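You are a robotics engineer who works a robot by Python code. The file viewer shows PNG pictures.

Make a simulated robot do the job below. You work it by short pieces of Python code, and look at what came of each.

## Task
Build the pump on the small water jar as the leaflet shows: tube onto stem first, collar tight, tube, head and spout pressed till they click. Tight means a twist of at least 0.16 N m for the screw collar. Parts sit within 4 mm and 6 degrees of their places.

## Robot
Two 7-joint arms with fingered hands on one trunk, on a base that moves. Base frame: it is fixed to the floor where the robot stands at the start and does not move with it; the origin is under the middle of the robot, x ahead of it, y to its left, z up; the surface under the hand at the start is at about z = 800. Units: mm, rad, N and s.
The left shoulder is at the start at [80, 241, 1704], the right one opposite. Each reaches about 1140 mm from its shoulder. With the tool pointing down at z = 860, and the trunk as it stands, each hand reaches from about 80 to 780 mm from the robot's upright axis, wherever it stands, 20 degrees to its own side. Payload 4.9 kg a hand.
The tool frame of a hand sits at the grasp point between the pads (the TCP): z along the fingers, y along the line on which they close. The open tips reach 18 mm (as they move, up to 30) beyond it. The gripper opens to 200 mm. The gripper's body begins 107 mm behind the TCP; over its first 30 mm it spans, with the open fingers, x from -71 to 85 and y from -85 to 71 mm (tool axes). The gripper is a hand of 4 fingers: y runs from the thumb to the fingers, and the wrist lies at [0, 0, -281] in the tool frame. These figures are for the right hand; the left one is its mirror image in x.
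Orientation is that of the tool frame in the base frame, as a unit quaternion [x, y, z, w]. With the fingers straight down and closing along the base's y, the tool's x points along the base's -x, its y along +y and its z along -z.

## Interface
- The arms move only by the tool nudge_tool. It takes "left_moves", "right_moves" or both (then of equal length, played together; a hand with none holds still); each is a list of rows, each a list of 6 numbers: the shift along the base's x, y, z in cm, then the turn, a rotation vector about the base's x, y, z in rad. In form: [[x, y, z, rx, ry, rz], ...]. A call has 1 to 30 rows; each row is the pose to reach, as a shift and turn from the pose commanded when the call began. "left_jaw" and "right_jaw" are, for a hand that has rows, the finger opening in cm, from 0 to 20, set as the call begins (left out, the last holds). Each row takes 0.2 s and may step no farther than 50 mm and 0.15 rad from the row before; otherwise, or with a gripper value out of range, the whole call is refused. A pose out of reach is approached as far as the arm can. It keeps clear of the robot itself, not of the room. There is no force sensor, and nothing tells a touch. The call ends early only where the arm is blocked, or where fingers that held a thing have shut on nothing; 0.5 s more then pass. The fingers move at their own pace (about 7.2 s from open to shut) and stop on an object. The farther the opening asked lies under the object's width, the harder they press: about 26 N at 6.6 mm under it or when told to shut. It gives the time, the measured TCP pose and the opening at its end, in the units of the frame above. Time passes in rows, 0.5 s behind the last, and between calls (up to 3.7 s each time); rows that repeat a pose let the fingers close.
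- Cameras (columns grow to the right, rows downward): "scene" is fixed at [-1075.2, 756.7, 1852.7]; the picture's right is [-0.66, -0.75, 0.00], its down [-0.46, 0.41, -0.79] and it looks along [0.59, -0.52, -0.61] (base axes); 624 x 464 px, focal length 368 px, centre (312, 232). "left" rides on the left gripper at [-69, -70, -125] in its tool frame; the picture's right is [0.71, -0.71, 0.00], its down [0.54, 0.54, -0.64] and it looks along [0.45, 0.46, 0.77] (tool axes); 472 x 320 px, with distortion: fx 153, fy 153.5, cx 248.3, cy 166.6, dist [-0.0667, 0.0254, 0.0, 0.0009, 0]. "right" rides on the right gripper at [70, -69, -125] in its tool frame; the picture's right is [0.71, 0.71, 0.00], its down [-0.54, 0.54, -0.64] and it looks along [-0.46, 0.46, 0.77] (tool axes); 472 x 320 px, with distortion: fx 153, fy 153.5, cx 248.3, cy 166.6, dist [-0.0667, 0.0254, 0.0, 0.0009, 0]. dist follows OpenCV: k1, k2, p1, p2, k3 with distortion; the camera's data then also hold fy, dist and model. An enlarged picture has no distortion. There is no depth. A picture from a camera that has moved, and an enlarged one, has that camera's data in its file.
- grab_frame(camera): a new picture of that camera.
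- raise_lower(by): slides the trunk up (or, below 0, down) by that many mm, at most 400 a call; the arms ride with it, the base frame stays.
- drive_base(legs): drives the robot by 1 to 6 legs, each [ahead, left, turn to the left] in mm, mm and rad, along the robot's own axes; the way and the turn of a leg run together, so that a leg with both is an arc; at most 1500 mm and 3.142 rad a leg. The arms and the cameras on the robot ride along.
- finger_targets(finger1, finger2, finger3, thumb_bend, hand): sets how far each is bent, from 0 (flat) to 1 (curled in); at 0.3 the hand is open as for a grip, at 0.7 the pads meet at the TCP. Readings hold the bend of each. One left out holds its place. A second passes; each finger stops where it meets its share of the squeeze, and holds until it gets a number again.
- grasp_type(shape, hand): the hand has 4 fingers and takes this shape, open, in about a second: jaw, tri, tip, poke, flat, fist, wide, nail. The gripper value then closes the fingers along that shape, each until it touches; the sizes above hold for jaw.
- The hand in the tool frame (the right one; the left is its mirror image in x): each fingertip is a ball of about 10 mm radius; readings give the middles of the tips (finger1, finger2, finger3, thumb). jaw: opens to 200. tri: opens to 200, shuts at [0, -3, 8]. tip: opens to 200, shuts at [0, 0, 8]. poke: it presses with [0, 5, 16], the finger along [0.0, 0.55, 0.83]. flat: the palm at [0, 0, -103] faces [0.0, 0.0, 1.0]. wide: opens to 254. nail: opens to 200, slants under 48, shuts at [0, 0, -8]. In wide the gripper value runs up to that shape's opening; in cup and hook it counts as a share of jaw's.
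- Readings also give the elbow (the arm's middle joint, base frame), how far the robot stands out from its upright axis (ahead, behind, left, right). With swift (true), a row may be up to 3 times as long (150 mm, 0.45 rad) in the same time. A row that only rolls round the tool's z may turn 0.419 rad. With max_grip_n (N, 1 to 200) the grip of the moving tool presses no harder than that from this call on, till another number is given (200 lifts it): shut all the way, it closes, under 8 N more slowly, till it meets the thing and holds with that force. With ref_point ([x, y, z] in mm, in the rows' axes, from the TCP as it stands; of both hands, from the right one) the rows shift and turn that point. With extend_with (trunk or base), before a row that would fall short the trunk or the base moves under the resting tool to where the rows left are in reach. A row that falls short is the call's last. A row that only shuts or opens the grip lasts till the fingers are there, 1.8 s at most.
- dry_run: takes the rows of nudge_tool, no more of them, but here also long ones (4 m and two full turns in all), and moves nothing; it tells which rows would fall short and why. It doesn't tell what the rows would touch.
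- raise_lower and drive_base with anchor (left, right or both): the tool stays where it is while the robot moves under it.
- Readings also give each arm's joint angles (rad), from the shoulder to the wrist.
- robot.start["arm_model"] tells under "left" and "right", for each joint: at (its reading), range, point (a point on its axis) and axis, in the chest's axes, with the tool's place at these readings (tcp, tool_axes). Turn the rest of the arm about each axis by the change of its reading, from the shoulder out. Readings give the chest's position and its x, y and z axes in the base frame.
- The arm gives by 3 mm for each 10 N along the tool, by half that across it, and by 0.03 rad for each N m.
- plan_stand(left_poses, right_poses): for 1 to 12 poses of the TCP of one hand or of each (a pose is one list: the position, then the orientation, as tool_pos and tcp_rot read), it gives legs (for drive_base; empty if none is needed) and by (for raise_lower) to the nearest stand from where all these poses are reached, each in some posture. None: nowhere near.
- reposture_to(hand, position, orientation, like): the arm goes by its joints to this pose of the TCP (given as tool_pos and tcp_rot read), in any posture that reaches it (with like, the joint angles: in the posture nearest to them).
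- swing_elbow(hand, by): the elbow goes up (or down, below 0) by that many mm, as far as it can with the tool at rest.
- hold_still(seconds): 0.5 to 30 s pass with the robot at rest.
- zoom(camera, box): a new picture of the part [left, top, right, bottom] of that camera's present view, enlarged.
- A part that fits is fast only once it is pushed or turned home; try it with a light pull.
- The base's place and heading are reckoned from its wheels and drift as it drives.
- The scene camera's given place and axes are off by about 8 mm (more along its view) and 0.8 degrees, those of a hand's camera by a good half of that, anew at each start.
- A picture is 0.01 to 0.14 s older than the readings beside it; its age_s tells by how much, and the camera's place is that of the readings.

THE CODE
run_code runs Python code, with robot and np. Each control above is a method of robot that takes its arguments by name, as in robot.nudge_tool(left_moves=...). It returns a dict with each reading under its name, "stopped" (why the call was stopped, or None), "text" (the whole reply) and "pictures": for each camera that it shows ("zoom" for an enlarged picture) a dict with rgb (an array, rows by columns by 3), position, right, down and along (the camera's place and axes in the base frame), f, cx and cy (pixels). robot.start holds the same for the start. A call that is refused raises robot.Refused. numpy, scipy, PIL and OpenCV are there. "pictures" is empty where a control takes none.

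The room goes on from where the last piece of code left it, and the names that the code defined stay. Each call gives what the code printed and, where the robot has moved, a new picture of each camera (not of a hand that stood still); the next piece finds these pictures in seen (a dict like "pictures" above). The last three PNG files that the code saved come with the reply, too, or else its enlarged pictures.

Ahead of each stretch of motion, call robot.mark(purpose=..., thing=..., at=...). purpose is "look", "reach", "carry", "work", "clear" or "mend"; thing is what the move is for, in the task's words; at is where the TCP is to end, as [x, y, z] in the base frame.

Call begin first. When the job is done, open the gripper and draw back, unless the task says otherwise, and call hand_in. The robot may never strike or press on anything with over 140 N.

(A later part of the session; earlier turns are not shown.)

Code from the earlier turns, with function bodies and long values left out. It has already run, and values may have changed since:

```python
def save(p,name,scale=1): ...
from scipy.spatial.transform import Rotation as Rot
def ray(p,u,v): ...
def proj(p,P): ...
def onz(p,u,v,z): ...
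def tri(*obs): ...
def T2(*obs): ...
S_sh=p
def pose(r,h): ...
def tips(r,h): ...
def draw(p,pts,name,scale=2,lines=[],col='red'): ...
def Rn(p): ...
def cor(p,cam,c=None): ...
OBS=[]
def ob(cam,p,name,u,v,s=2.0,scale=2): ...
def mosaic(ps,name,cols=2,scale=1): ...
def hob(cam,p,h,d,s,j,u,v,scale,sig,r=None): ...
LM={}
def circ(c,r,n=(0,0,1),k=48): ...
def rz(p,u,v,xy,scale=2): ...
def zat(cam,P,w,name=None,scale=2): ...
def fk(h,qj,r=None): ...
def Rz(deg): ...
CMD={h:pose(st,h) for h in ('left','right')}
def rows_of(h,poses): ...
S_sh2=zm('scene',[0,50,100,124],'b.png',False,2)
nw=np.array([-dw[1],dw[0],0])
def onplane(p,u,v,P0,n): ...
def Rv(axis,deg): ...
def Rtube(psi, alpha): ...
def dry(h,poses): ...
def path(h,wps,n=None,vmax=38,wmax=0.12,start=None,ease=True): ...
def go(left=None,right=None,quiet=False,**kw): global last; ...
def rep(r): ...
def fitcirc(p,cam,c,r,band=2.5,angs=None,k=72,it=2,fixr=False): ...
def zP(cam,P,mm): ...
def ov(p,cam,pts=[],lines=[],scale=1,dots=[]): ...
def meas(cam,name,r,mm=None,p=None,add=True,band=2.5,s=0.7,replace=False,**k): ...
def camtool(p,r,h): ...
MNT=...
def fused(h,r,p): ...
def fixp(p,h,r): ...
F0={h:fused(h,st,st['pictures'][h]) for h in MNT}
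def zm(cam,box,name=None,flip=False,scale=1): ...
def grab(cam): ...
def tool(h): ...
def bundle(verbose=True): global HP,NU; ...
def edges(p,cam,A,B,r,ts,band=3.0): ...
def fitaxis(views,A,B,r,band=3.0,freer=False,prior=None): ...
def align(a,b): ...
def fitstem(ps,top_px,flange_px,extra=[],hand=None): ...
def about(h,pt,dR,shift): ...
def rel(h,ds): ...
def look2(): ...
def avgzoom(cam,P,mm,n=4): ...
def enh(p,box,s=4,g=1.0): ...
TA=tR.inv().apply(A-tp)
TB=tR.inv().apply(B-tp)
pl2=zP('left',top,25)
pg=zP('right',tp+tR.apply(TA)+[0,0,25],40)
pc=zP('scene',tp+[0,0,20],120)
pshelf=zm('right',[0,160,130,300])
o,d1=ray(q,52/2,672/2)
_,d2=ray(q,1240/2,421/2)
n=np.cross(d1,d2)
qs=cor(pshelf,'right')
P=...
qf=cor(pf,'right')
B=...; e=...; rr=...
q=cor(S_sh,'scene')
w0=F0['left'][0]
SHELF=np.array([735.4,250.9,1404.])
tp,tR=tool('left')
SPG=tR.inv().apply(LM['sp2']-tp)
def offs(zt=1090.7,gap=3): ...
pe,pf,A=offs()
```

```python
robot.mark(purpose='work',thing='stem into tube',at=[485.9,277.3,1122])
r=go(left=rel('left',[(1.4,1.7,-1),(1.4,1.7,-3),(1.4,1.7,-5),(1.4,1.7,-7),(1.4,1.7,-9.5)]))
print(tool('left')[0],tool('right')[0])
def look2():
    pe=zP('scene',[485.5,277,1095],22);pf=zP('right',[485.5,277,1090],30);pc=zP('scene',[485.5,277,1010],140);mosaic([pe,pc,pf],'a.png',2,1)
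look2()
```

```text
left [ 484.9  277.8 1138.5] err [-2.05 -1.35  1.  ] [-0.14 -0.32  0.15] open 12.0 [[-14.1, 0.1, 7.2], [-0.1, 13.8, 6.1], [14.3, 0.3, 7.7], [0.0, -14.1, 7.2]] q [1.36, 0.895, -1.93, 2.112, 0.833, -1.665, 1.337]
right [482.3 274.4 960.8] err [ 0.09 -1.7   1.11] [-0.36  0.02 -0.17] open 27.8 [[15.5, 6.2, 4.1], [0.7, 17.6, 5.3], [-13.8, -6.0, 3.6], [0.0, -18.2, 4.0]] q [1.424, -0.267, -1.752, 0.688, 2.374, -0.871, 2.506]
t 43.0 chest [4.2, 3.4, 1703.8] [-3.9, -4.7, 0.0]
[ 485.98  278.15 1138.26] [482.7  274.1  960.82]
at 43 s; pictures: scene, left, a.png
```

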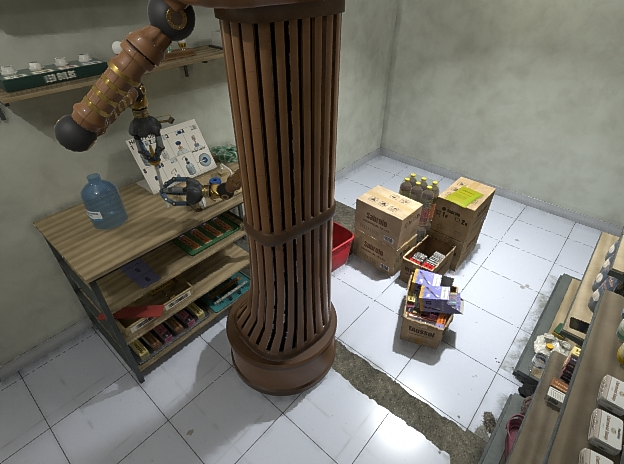

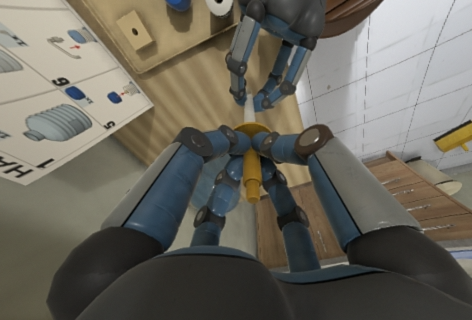

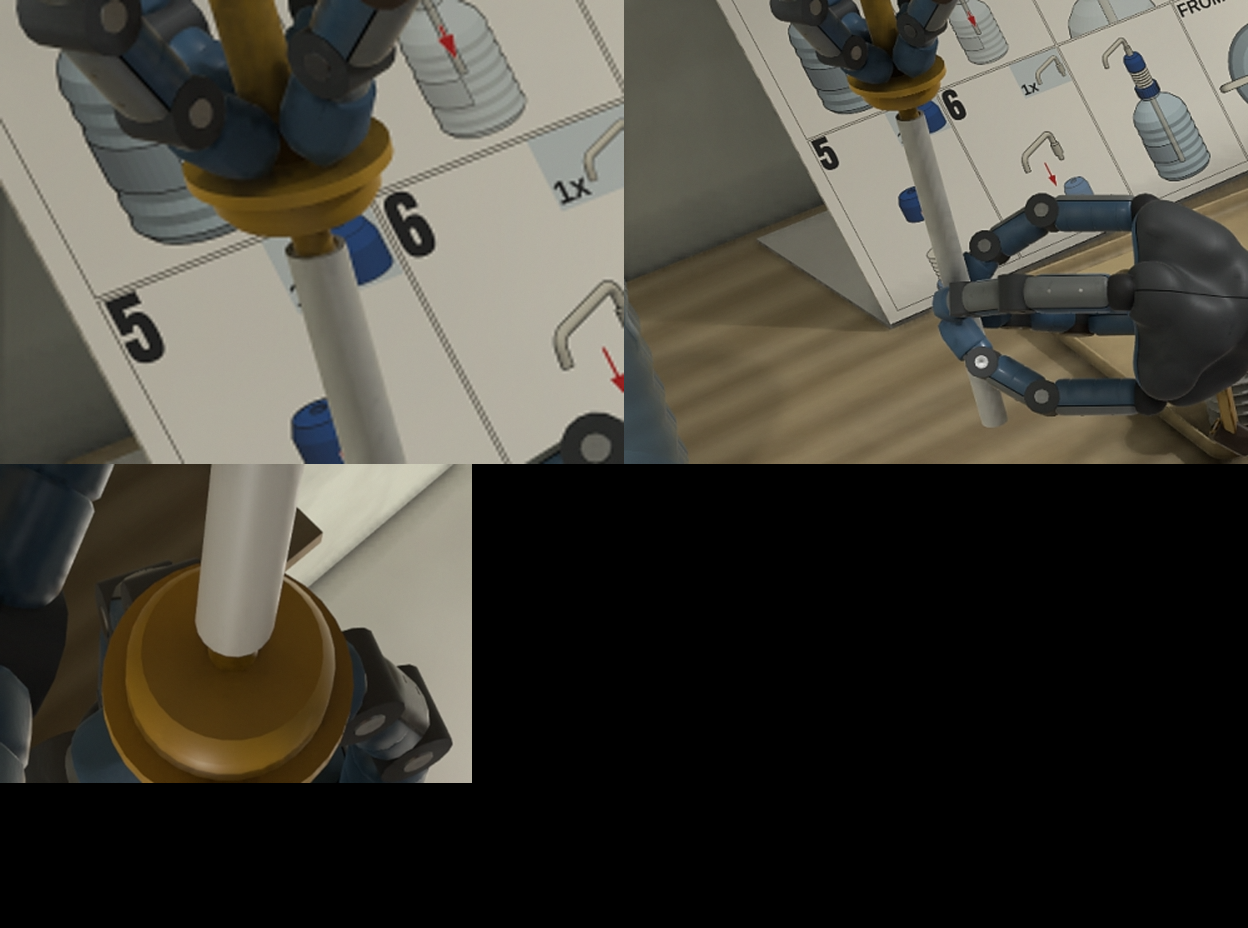

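```python
r=go(left=rel('left',[(0,0,-4),(0,0,-8),(0,0,-12),(0,0,-15),(0,0,-18),(0,0,-21)]))
def gapm():
    tl,_=tool('left');tr,tRr=tool('right');print('L',tl,'R',tr,'diff',tl[2]-tr[2],'give',tl[2]-CMD['left'][0][2]-0.7)
    pf=zP('right',[485.5,277,1090],30);pg=zP('right',tr+tRr.apply(TA),14);pe=zP('scene',[485.5,277,1095],22);pc=zP('scene',[485.5,277,1010],140)
    mosaic([pe,pc,ov(pf,'right',[],[],1.3),ov(pg,'right',[tr+tRr.apply(TA)],[],1.3)],'a.png',2,1);return pf,pg,pe,pc
pf,pg,pe,pc=gapm()
```

```text
left [ 486.2  277.6 1121.8] err [-0.75 -1.55  5.3 ] [-0.14 -0.32  0.15] open 12.1 [[-14.1, 0.1, 7.2], [-0.1, 13.8, 6.1], [14.3, 0.3, 7.7], [0.0, -14.1, 7.2]] q [1.36, 0.892, -1.958, 2.084, 0.815, -1.632, 1.332]
right [481.9 275.  957.3] err [-0.31 -1.1  -2.39] [-0.57  0.09 -0.1 ] open 27.9 [[15.2, 5.7, 5.0], [2.6, 15.8, 5.6], [-13.8, -6.0, 3.6], [-0.3, -18.8, 4.9]] q [1.435, -0.269, -1.754, 0.679, 2.368, -0.871, 2.505]
t 44.8 chest [4.1, 3.4, 1704.0] [-3.9, -4.7, 0.0]
L [ 486.26  278.17 1121.69] R [482.05 273.68 957.28] diff 164.41299189560152 give 4.489354373526157
at 45 s; pictures: scene, left, a.png
```

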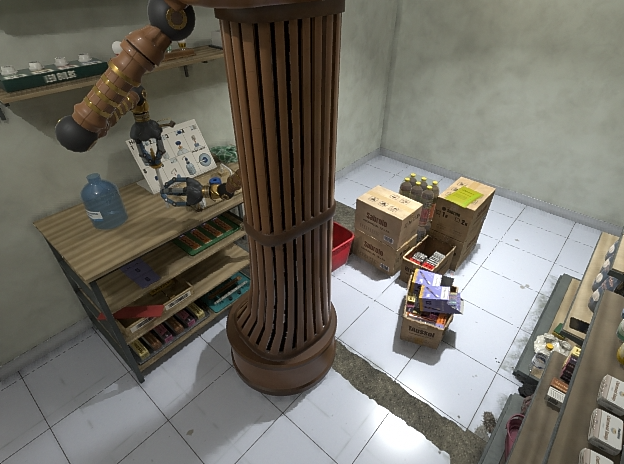

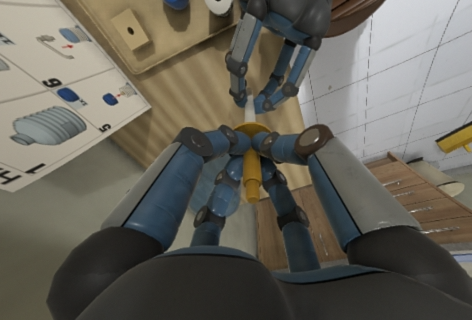

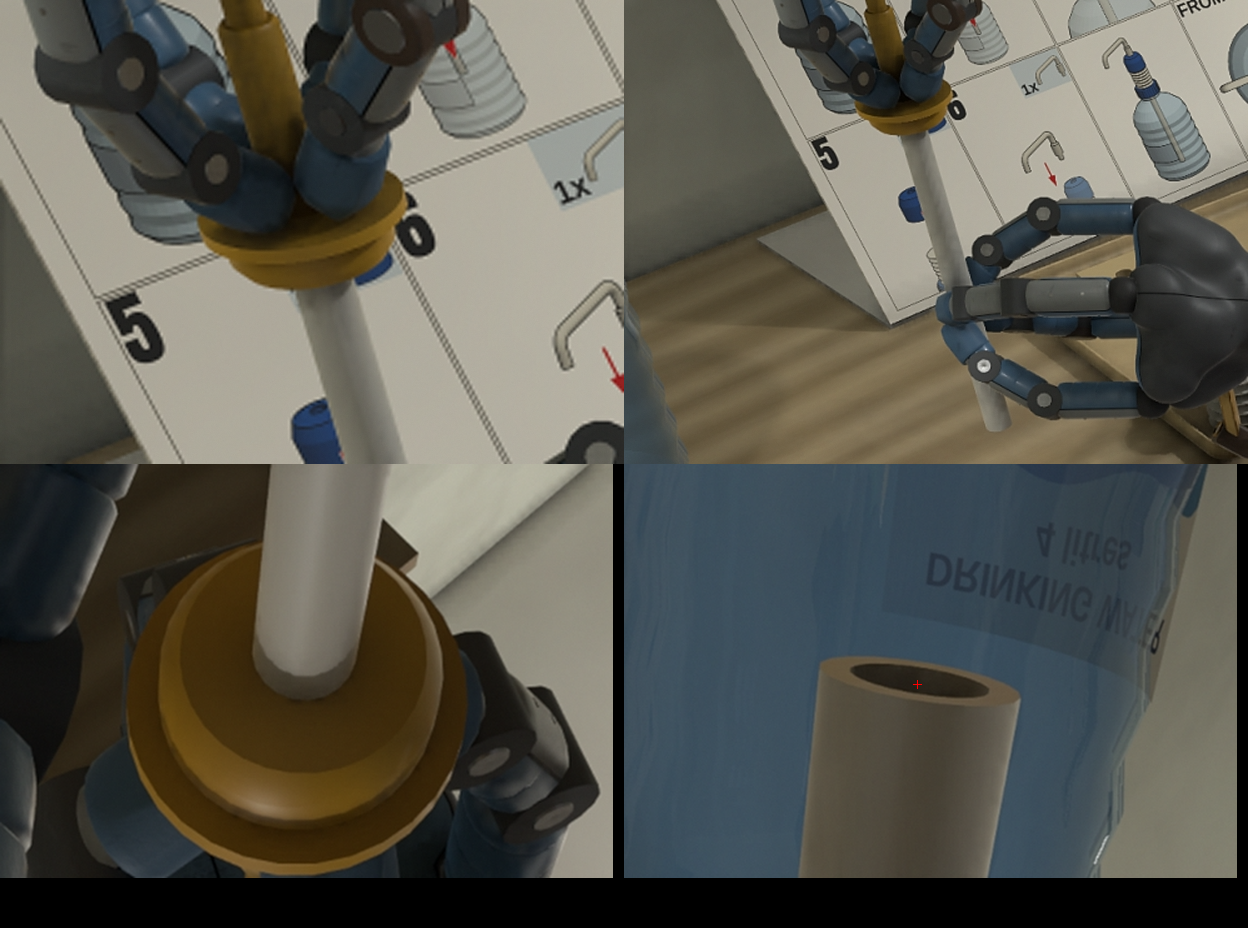

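```python
def gap2(pf,pg):
    tr,tRr=pf['tool'];q=cor(pf,'right');z0=(tr+tRr.apply(TB))[2]-1.0
    c1,r1_,e1,p1=fitcirc(pf,'right',[485.8,277.5,z0],8,3,angs=np.linspace(150,315,40),fixr=True)
    c2,r2_,e2,p2=fitcirc(pf,'right',c1,19,1.6,angs=np.linspace(110,355,60))
    h=z0-q['position'][2];D=c1[:2]-q['position'][:2];dd=np.linalg.norm(D)
    print('tube end',c1,e1,'plug',c2,r2_,e2,'gap',-((c2-c1)[:2]@D/dd)*h/dd)
    return ov(pf,'right',[c1,c2],[],1.4,np.r_[p1,p2])
i1=gap2(pf,pg)
r=go(left=rel('left',[(0,0,-2.5),(0,0,-5),(0,0,-7)]))
pf,pg,pe,pc=gapm();i2=gap2(pf,pg);mosaic([i1,i2],'b.png')
```

```text
tube end [ 485.88  277.89 1087.02] 0.02637755724939783 plug [ 485.81  277.77 1087.02] 18.971562627110558 0.038340843224185406 gap 0.2535936157866341
left [ 485.2  277.8 1117.5] err [-1.75 -1.35  8.  ] [-0.14 -0.32 -0.1 ] open 12.1 [[-14.1, 0.1, 7.2], [-0.6, 14.1, 7.3], [14.9, -0.8, 7.3], [0.0, -14.1, 7.2]] q [1.361, 0.888, -1.963, 2.075, 0.81, -1.623, 1.326]
right [481.  274.3 956.5] err [-1.21 -1.8  -3.19] [-0.71  0.22 -0.11] open 27.1 [[15.4, 4.8, 5.0], [4.2, 13.5, 3.9], [-12.5, -10.7, 1.9], [0.2, -19.4, 4.8]] q [1.436, -0.269, -1.756, 0.677, 2.367, -0.871, 2.503]
t 45.6 chest [4.1, 3.5, 1704.0] [-3.9, -4.7, 0.0]
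L [ 485.95  277.77 1118.17] R [481.25 274.04 957.06] diff 161.10504696581688 give 7.967150123409556
tube end [ 486.46  279.24 1086.79] 0.027845713047434995 plug [ 486.48  279.24 1086.79] 19.25487397592098 0.041919399367419174 gap -0.014281344691484505
at 46 s; pictures: scene, left, a.png, b.png
```

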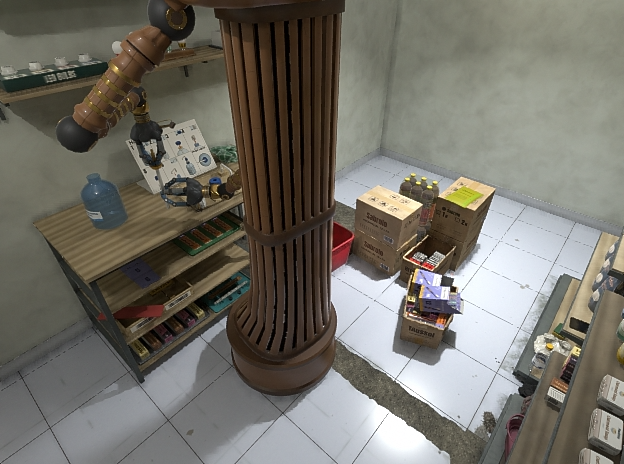

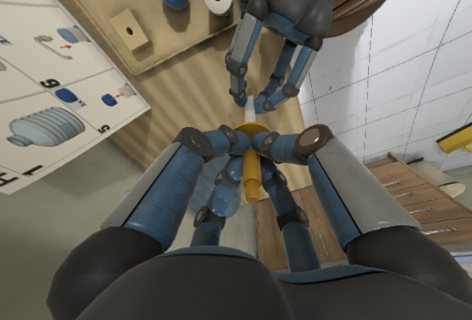

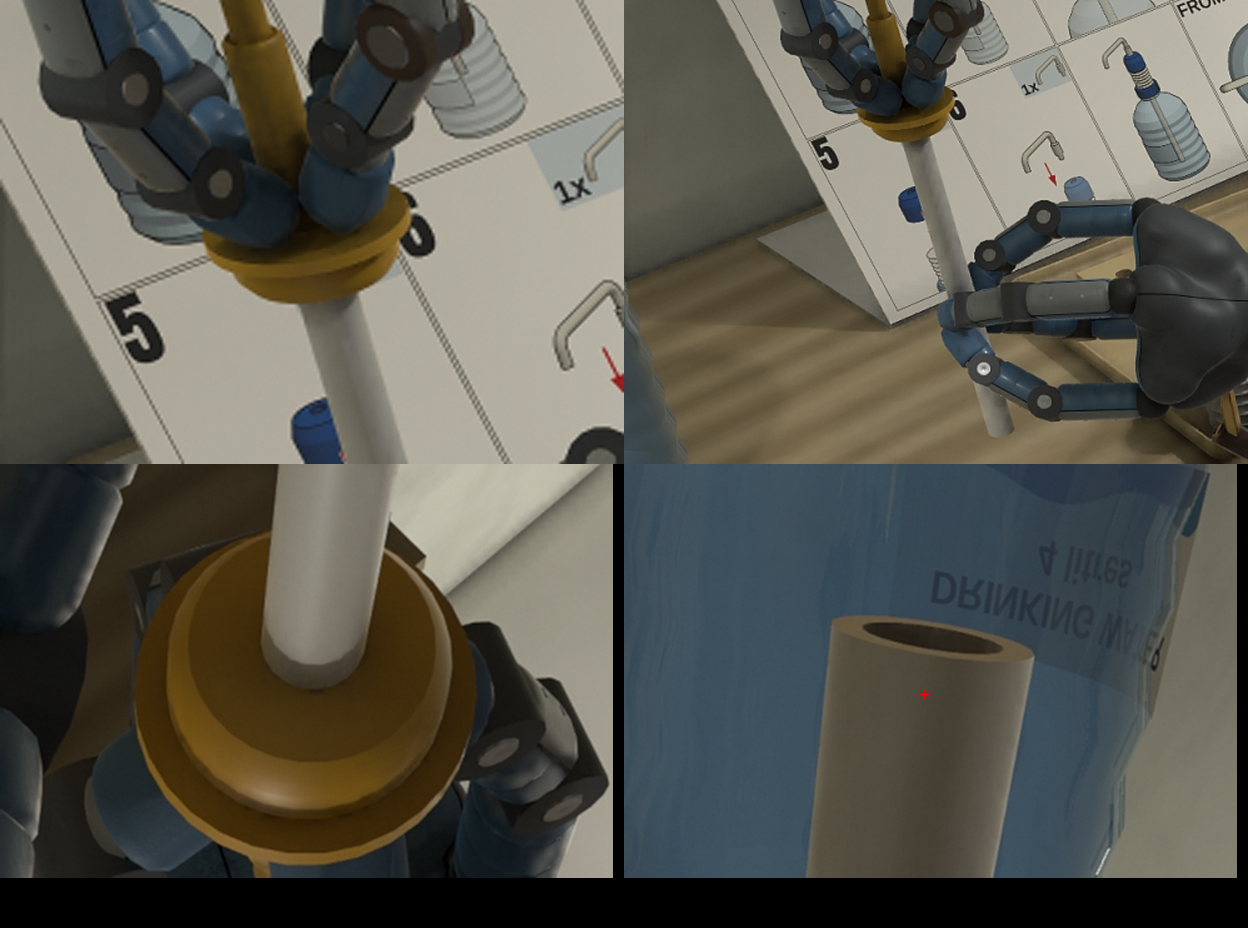

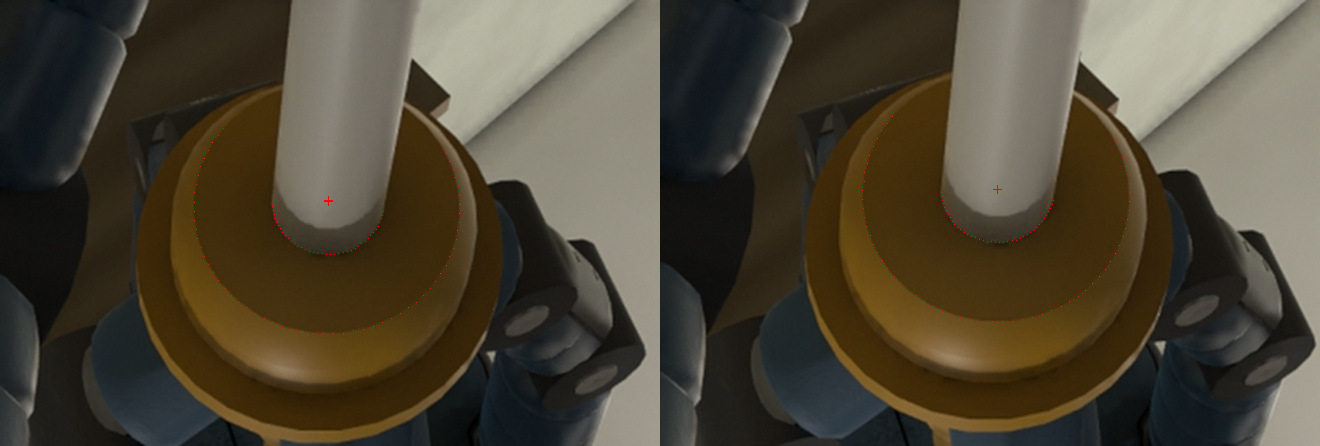

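```python
robot.mark(purpose='work',thing='tube on stem (light pull)',at=[486,277.8,1126])
r=go(left=rel('left',[(0,0,7),(0,0,13),(0,0,17.5)]))
pf,pg,pe,pc=gapm();i2=gap2(pf,pg)
```

```text
left [ 485.1  277.6 1125.7] err [-1.85 -1.55 -1.3 ] [ 0.16 -0.49 -0.01] open 12.0 [[-14.1, 0.1, 7.2], [-0.6, 14.1, 7.3], [15.5, 0.6, 7.7], [0.0, -14.1, 7.2]] q [1.36, 0.892, -1.953, 2.093, 0.815, -1.641, 1.333]
right [482.1 275.  963.1] err [-0.11 -1.1   3.41] [ 0.18 -0.2  -0.1 ] open 26.3 [[14.9, 6.6, 4.9], [3.7, 14.7, 4.3], [-12.1, -9.4, 2.7], [0.2, -18.3, 5.2]] q [1.443, -0.272, -1.761, 0.677, 2.365, -0.885, 2.506]
t 46.6 chest [4.1, 3.4, 1704.0] [-3.9, -4.7, 0.0]
L [ 485.75  277.2  1125.53] R [483.04 274.45 963.6 ] diff 161.927753608221 give -2.1726239255387556
tube end [ 486.04  277.29 1093.44] 0.02776152214828631 plug [ 486.04  277.25 1093.44] 19.109532880906738 0.028286231337304457 gap 0.06929259216852093
at 47 s; pictures: scene, right, left, a.png
```

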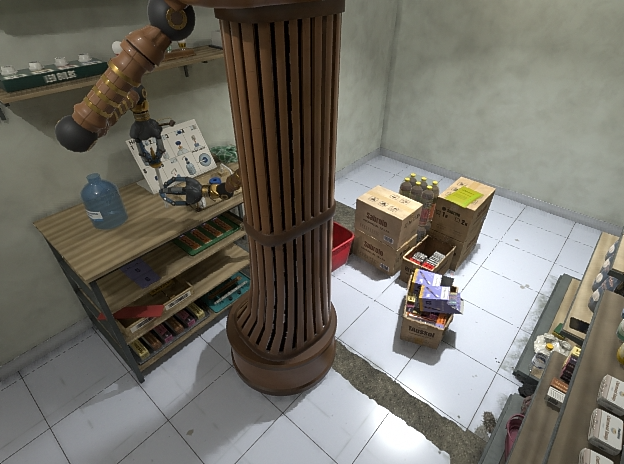

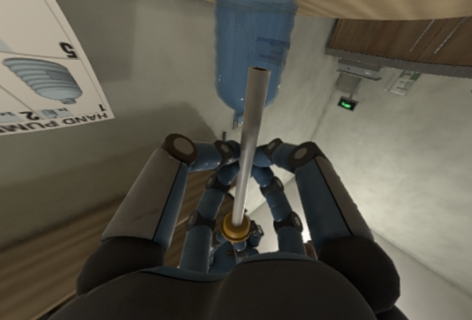

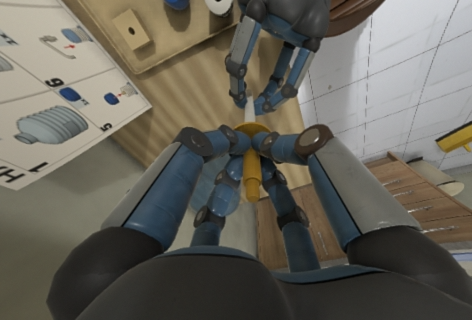

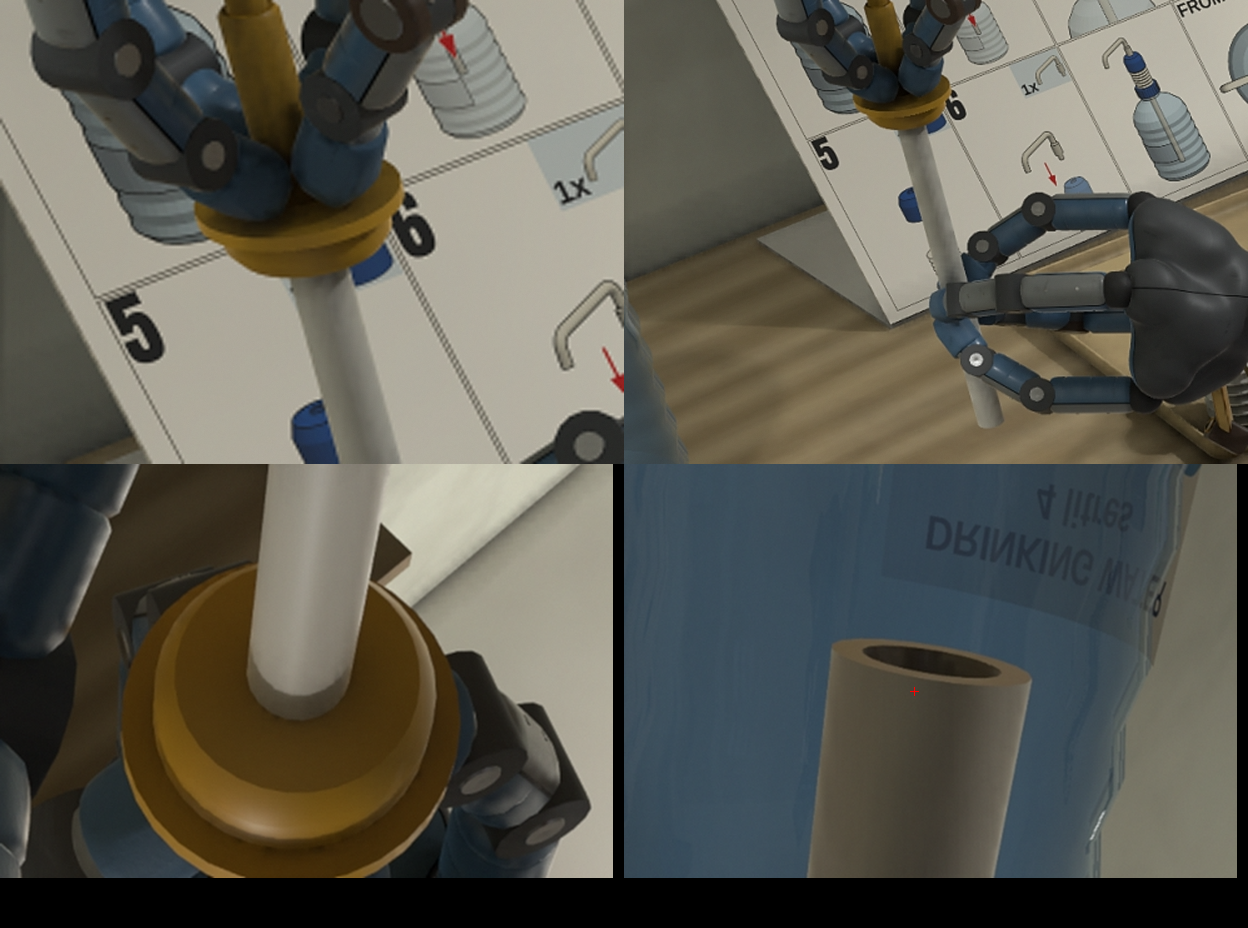

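```python
M=LM['mouth'].copy();tax=np.cross([0,0,1],-nw)
RLv=CMD['left'][1];OL=np.array([-1.2,-1.3,0.5])
def jarpose(d,deg):
    T=Rv(tax,deg) if deg else Rot.identity();return (M+T.apply([0,0,d])-OL,T*RLv)
p0,R0=CMD['right'];ax_=R0.apply([0,0,1]);p1=CMD['left'][0]
RP=Rz(22)*R0
PR=[(p0,R0)]*5+path('right',[(p0-ax_*32,R0),(p0-ax_*45+[-20,-90,5],Rz(8)*R0),([323,-59,965],RP)],22)
PL=[(p1-[0,0,4],RLv)]*5+path('left',[(p1+[0,0,70],RLv),([525,375,1315],Rv(tax,9)*RLv),jarpose(272,14)],22,start=(p1-[0,0,4],RLv))
for p,R in PL[10:]: b_=p+R.apply([0,0,249.3]);print(p.round(),b_.round(),round(np.linalg.norm((b_-M)[:2])))
print(robot.dry_run(left_moves=rows_of('left',PL),right_moves=rows_of('right',PR))['text'])
```

```text
[ 487.  279. 1196.] [482. 279. 947.] 287
[ 488.  282. 1217.] [488. 283. 968.] 280
[ 491.  291. 1240.] [497. 293. 991.] 267
[ 496.  305. 1262.] [ 508.  307. 1013.] 249
[ 503.  322. 1283.] [ 520.  324. 1034.] 228
[ 510.  340. 1300.] [ 533.  343. 1051.] 206
[ 518.  358. 1311.] [ 546.  362. 1063.] 183
[ 525.  375. 1315.] [ 559.  380. 1068.] 160
[ 534.  392. 1315.] [ 571.  397. 1069.] 140
[ 543.  410. 1315.] [ 584.  415. 1069.] 117
[ 555.  429. 1315.] [ 599.  435. 1069.] 93
[ 567.  448. 1315.] [ 614.  454. 1070.] 68
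[ 578.  465. 1314.] [ 628.  471. 1070.] 47
[ 587.  478. 1314.] [ 639.  485. 1070.] 30
[ 593.  488. 1314.] [ 647.  495. 1070.] 17
[ 597.  494. 1314.] [ 652.  501. 1071.] 11
[ 598.  496. 1314.] [ 653.  503. 1071.] 9
every row is in reach
left fingertips at the last pose, as now bent (base frame): [[605.0, 482.0, 1308.0], [611.0, 500.0, 1310.0], [593.0, 508.0, 1305.0], [587.0, 488.0, 1304.0]]
right fingertips at the last pose, as now bent (base frame): [[310.0, -51.0, 958.0], [310.0, -52.0, 972.0], [337.0, -62.0, 969.0], [337.0, -59.0, 954.0]]
at 47 s; pictures: scene
```

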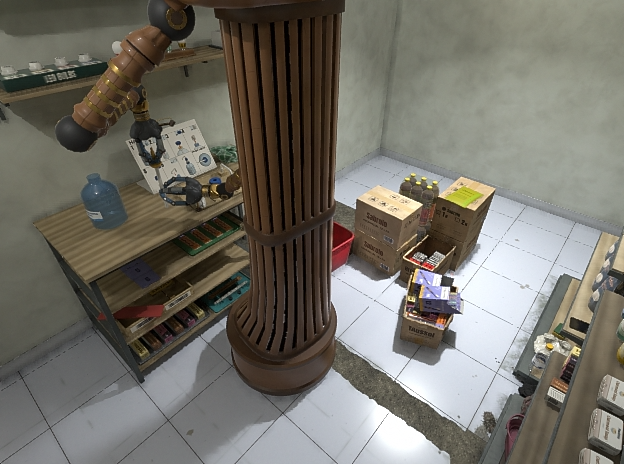

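```python
robot.mark(purpose='clear',thing='tube',at=[float(x) for x in p0])
r=go(left=PL[:4],right=PR[:4],right_jaw=6.0,quiet=True);print(r['right_opening'])
assert r['right_opening']>45
robot.mark(purpose='carry',thing='stem with tube to the jar',at=[662.5,502.5,1073])
r=go(left=PL[5:],right=PR[5:])
print(tool('left')[0])
pe=zP('scene',M+[0,0,50],70);pf=zP('right',M+[0,0,60],110);pl2=zP('left',M+[0,0,20],60)
mosaic([pe,ov(pf,'right',[M],scale=1.3),ov(pl2,'left',[M],[circ(M,24.8)],1.3)],'a.png')
```

```text
60.3
left [ 596.9  494.4 1314.6] err [-1.46 -1.69  0.99] [ 0.07 -0.26  0.08] open 12.0 [[-14.1, 0.1, 7.2], [-0.6, 14.1, 7.3], [14.6, 0.8, 8.0], [0.0, -14.1, 7.2]] q [1.491, 1.204, -1.588, 2.028, 1.093, -1.531, 1.0]
right [324.2 -60.8 964.7] err [ 1.2 -1.8 -0.3] [-0.27  0.08 -0.22] open 59.8 [[40.7, 0.0, 7.6], [-0.4, 39.1, 7.4], [-39.8, -0.3, 7.6], [0.5, -40.9, 7.7]] q [-0.539, -0.377, 0.419, 1.126, 2.004, -1.398, 3.007]
t 53.7 chest [3.4, 2.2, 1704.2] [-3.9, -4.7, 0.0]
[ 596.89  494.72 1313.87]
at 54 s; pictures: scene, right, left, a.png
```

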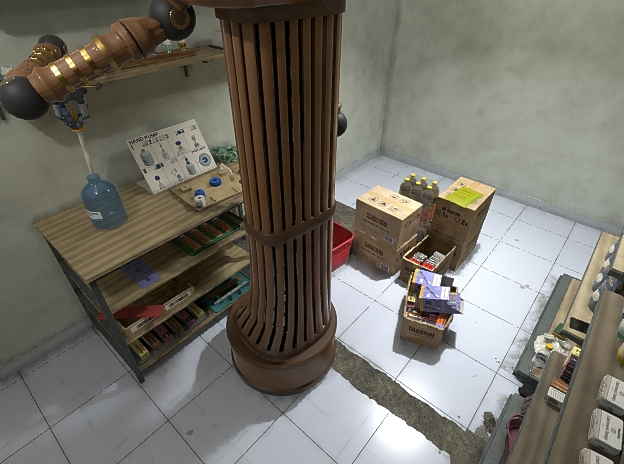

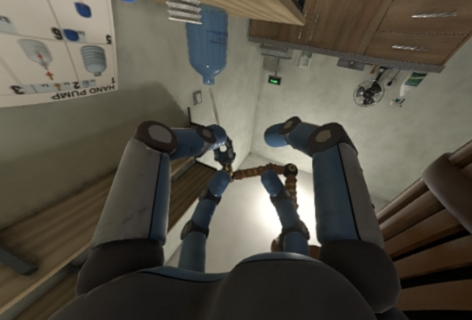

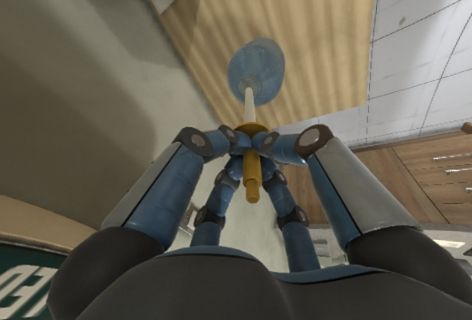

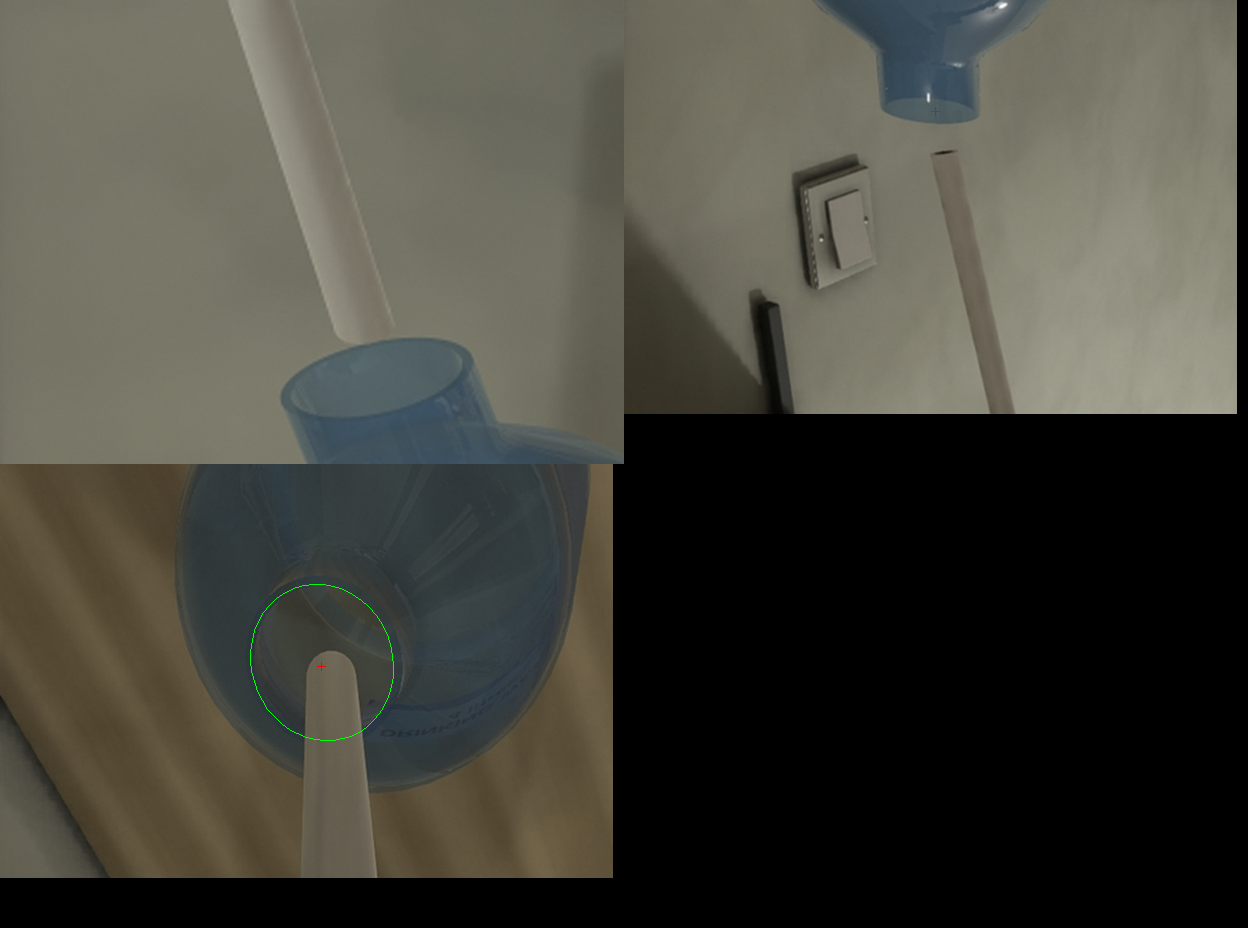

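```python
ob('right',pf,'mouth',930.5-624,110.5,1.3,1.3)
def shelfclear(P):
    out=[]
    for p,R in P:
        m=1e9
        for c,rad in [([0,0,-281],41),([0,0,-240],38),([0,0,-200],33),([0,0,-160],55),(MNT['left'][0]*[1.05,1.05,1.08],24)]+[([55*np.cos(a),55*np.sin(a),z],25) for a in np.arange(0,6.28,.4) for z in (-130,-105)]+[([62*np.cos(a),62*np.sin(a),-45],14) for a in np.arange(0,6.28,.4)]:
            w=p+R.apply(c);dx=(SHELF-w)@nw;dz=max(1404-w[2],w[2]-1490,0);m=min(m,np.hypot(max(dx,0),dz)-rad)
        out.append(round(m))
    return out
PL=path('left',[jarpose(175,14),jarpose(110,8),jarpose(60,2.5),jarpose(42,0.01)],14)
print(shelfclear(PL));print(dry('left',PL))
assert min(shelfclear(PL))>8
r=go(left=PL)
print(tool('left')[0])
pe=avgzoom('scene',M+[0,0,25],45);pf=avgzoom('right',M+[0,0,20],50);pl2=zP('left',M+[0,0,20],50)
save(pe,'a.png',2);save(pf,'b.png',2);ov(pl2,'left',[M],[circ(M,27.3)],2).save('c.png')
```

```text
[52, 50, 47, 46, 45, 49, 55, 57, 50, 34, 17, 9, 7, 7]
every row is in reach
Traceback (most recent call last):
  File "code58", line 12, in <module>
    assert min(shelfclear(PL))>8
           ^^^^^^^^^^^^^^^^^^^^^
AssertionError
at 54 s; pictures: scene
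```

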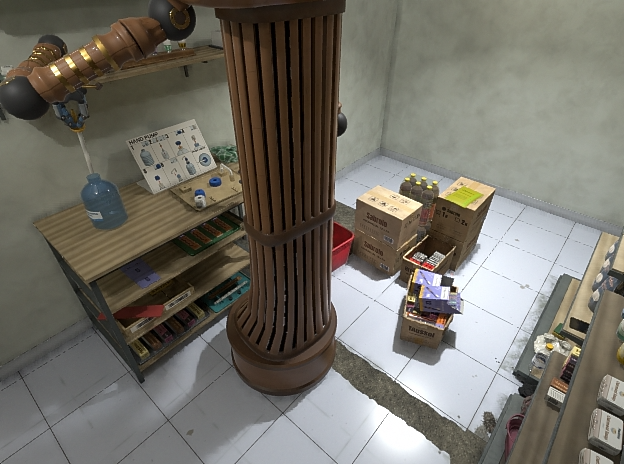

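```python
PL=path('left',[jarpose(175,14),jarpose(110,9),jarpose(60,4.5),jarpose(41,2.6)],14)
print(shelfclear(PL))
assert min(shelfclear(PL))>15
r=go(left=PL)
print(tool('left')[0])
pe=avgzoom('scene',M+[0,0,25],45);pf=avgzoom('right',M+[0,0,20],50);pl2=zP('left',M+[0,0,20],50)
save(pe,'a.png',2);save(pf,'b.png',2);ov(pl2,'left',[M],[circ(M,27.3)],2).save('c.png')
```

```text
[52, 50, 47, 46, 45, 49, 56, 60, 55, 42, 28, 21, 19, 19]
left [ 659.4  502.8 1091.3] err [-2.46 -0.79  0.65] [-0.19 -0.43 -0.01] open 12.0 [[-14.1, 0.1, 7.2], [-0.6, 14.1, 7.3], [14.6, 0.8, 8.0], [0.0, -14.1, 7.2]] q [1.21, 1.04, -1.707, 1.424, 1.04, -1.349, 0.794]
right [321.  -59.9 964.4] err [-2.  -0.9 -0.6] [-0.3   0.15 -0.15] open 59.8 [[40.7, 0.0, 7.6], [-0.4, 39.1, 7.4], [-39.8, -0.3, 7.6], [0.5, -40.9, 7.7]] q [-0.536, -0.38, 0.414, 1.134, 2.005, -1.395, 3.009]
t 56.8 chest [4.2, 2.2, 1703.9] [-3.9, -4.7, 0.0]
[ 660.47  502.39 1091.33]
at 57 s; pictures: scene, left, a.png, b.png, c.png
```

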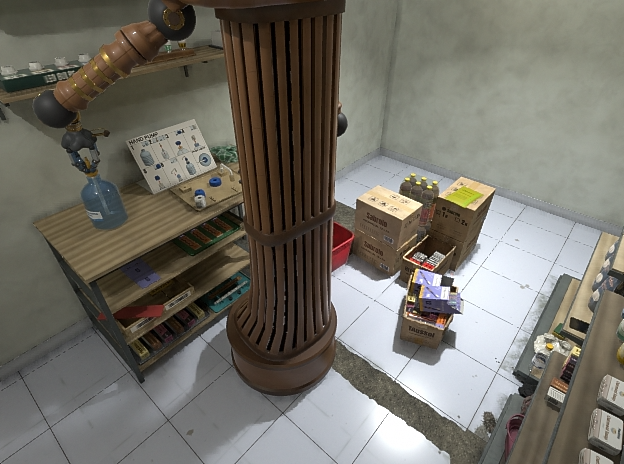

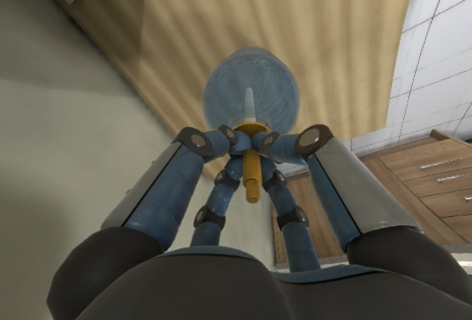

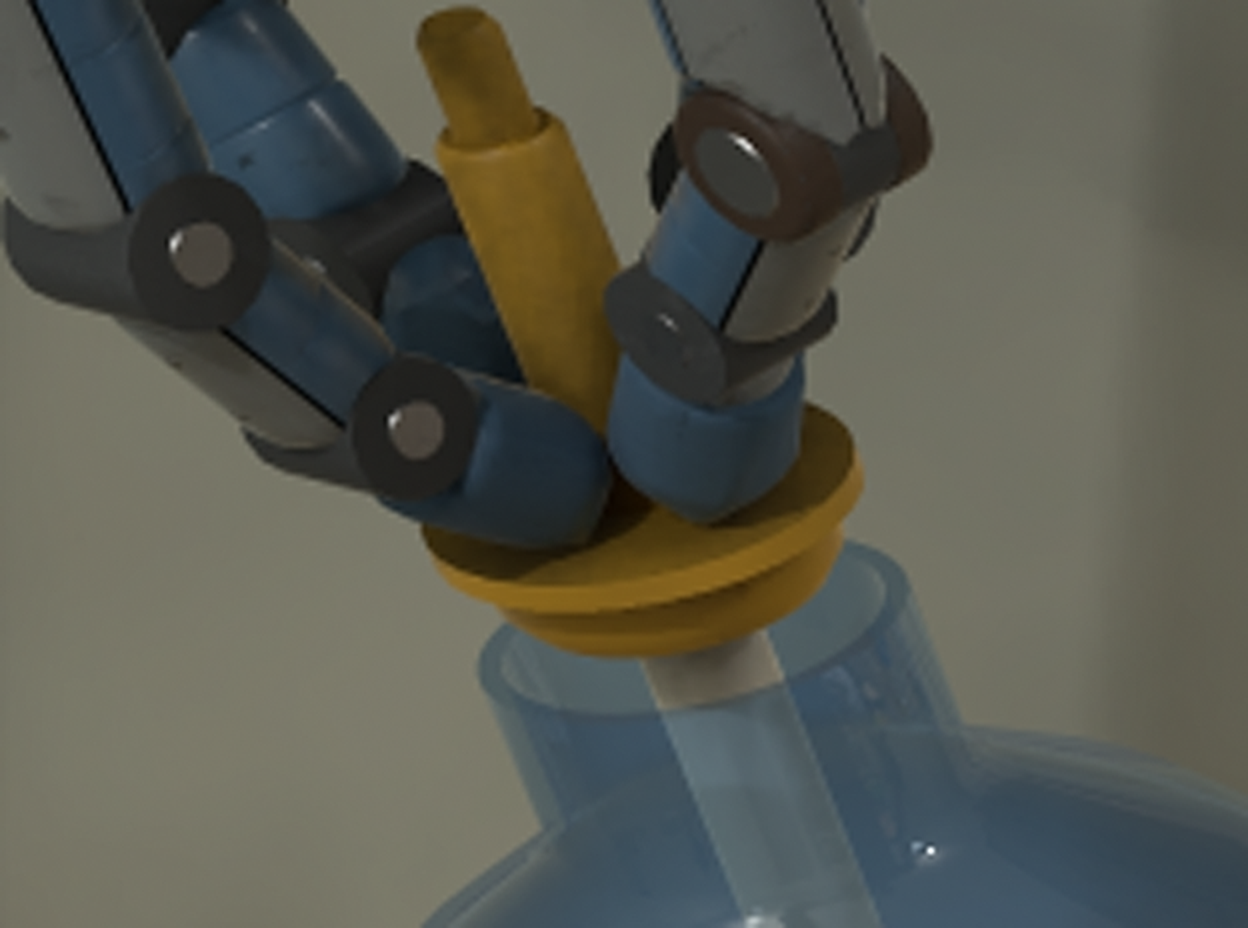

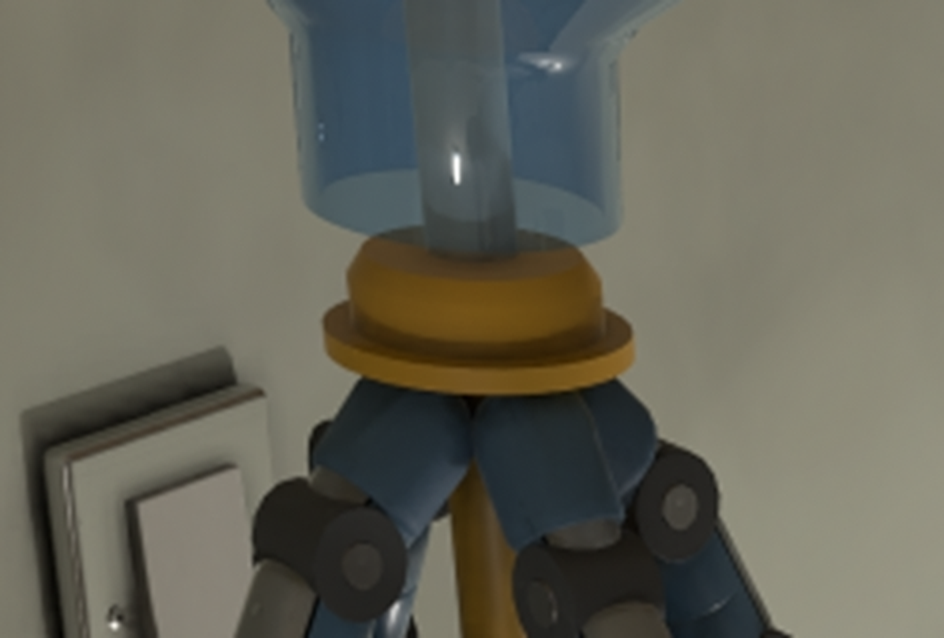

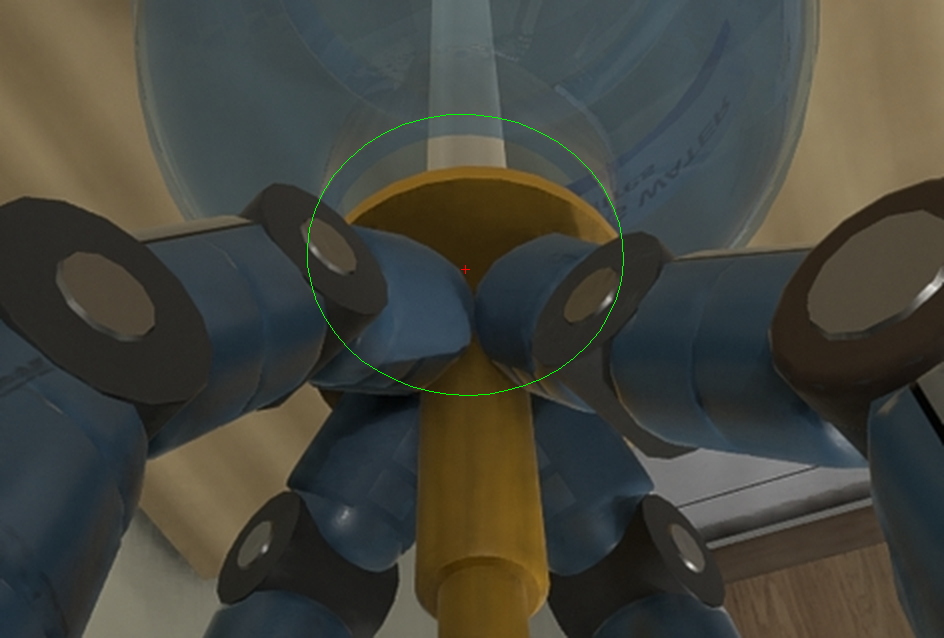

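```python
def lat(p,cam,pts,ax=None):
    q=cor(p,cam);v=np.array([rz(q,u,w,M if ax is None else ax) for u,w in pts]);return v[:,0].mean().round(2),(abs(v[0,0]-v[-1,0])/2).round(2),v[:,1].mean().round(1)
def nvec(p,cam,P):
    n=np.cross(P-cor(p,cam)['position'],[0,0,1]);return (n/np.linalg.norm(n))[:2]
a1=lat(pe,'scene',[(478,672),(910,580)]);a2=lat(pe,'scene',[(422,543),(862,470)]);a3=lat(pe,'scene',[(437,152),(566,125)])
b1=lat(pf,'right',[(304,200),(622,221)]);b2=lat(pf,'right',[(323,335),(635,347)]);b3=lat(pf,'right',[(407,10),(500,10)])
print(a1,a2,a3,b1,b2,b3)
N=np.array([nvec(pe,'scene',M),nvec(pf,'right',M)]);print(N,'flange-mouth',np.linalg.solve(N,[a2[0]-a1[0],b2[0]-b1[0]]))
```

```text
(np.float64(0.15), np.float64(27.15), np.float64(1050.3)) (np.float64(-0.2), np.float64(27.0), np.float64(1069.1)) (np.float64(0.55), np.float64(7.85), np.float64(1124.6)) (np.float64(0.9), np.float64(27.0), np.float64(1049.4)) (np.float64(-0.65), np.float64(27.15), np.float64(1070.4)) (np.float64(0.9), np.float64(7.7), np.float64(1018.8))
[[-0.14 -0.99]
 [ 0.88 -0.47]] flange-mouth [-1.46  0.56]
at 57 s; pictures: none, as the robot has not moved
```

```python
OL=OL-[0.6,-0.6,0]
PL=[jarpose(37,2.0),jarpose(31,1.2),jarpose(26,0.5),jarpose(22.3,0)];print(shelfclear(PL))
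r=go(left=PL);print(tool('left')[0],tool('left')[0]-CMD['left'][0])
def view(c,mm=45):
    pe=avgzoom('scene',c,mm,3);pf=avgzoom('right',c,mm+5,3);save(pe,'a.png',2);save(pf,'b.png',2);return pe,pf
pe,pf=view(M+[0,0,25])
save(zP('right',[665,503,1370],130),'c.png',1.5)
```

```text
[18, 18, 20, 21]
left [ 662.5  501.2 1072.3] err [-1.81 -2.01  0.31] [-0.18 -0.16 -0.  ] open 12.0 [[-14.1, 0.1, 7.2], [-0.6, 14.1, 7.3], [14.6, 0.8, 8.0], [0.0, -14.1, 7.2]] q [1.154, 1.028, -1.695, 1.33, 1.066, -1.356, 0.757]
right [321.1 -60.  964.3] err [-1.9 -1.  -0.7] [-0.3   0.15 -0.15] open 59.8 [[40.7, 0.0, 7.6], [-0.4, 39.1, 7.4], [-39.8, -0.3, 7.6], [0.5, -40.9, 7.7]] q [-0.536, -0.38, 0.414, 1.134, 2.005, -1.395, 3.009]
t 58.2 chest [4.2, 1.9, 1704.0] [-3.9, -4.7, 0.0]
[ 662.83  501.81 1072.74] [-1.48 -1.4   0.75]
at 58 s; pictures: scene, left, a.png, b.png, c.png
```

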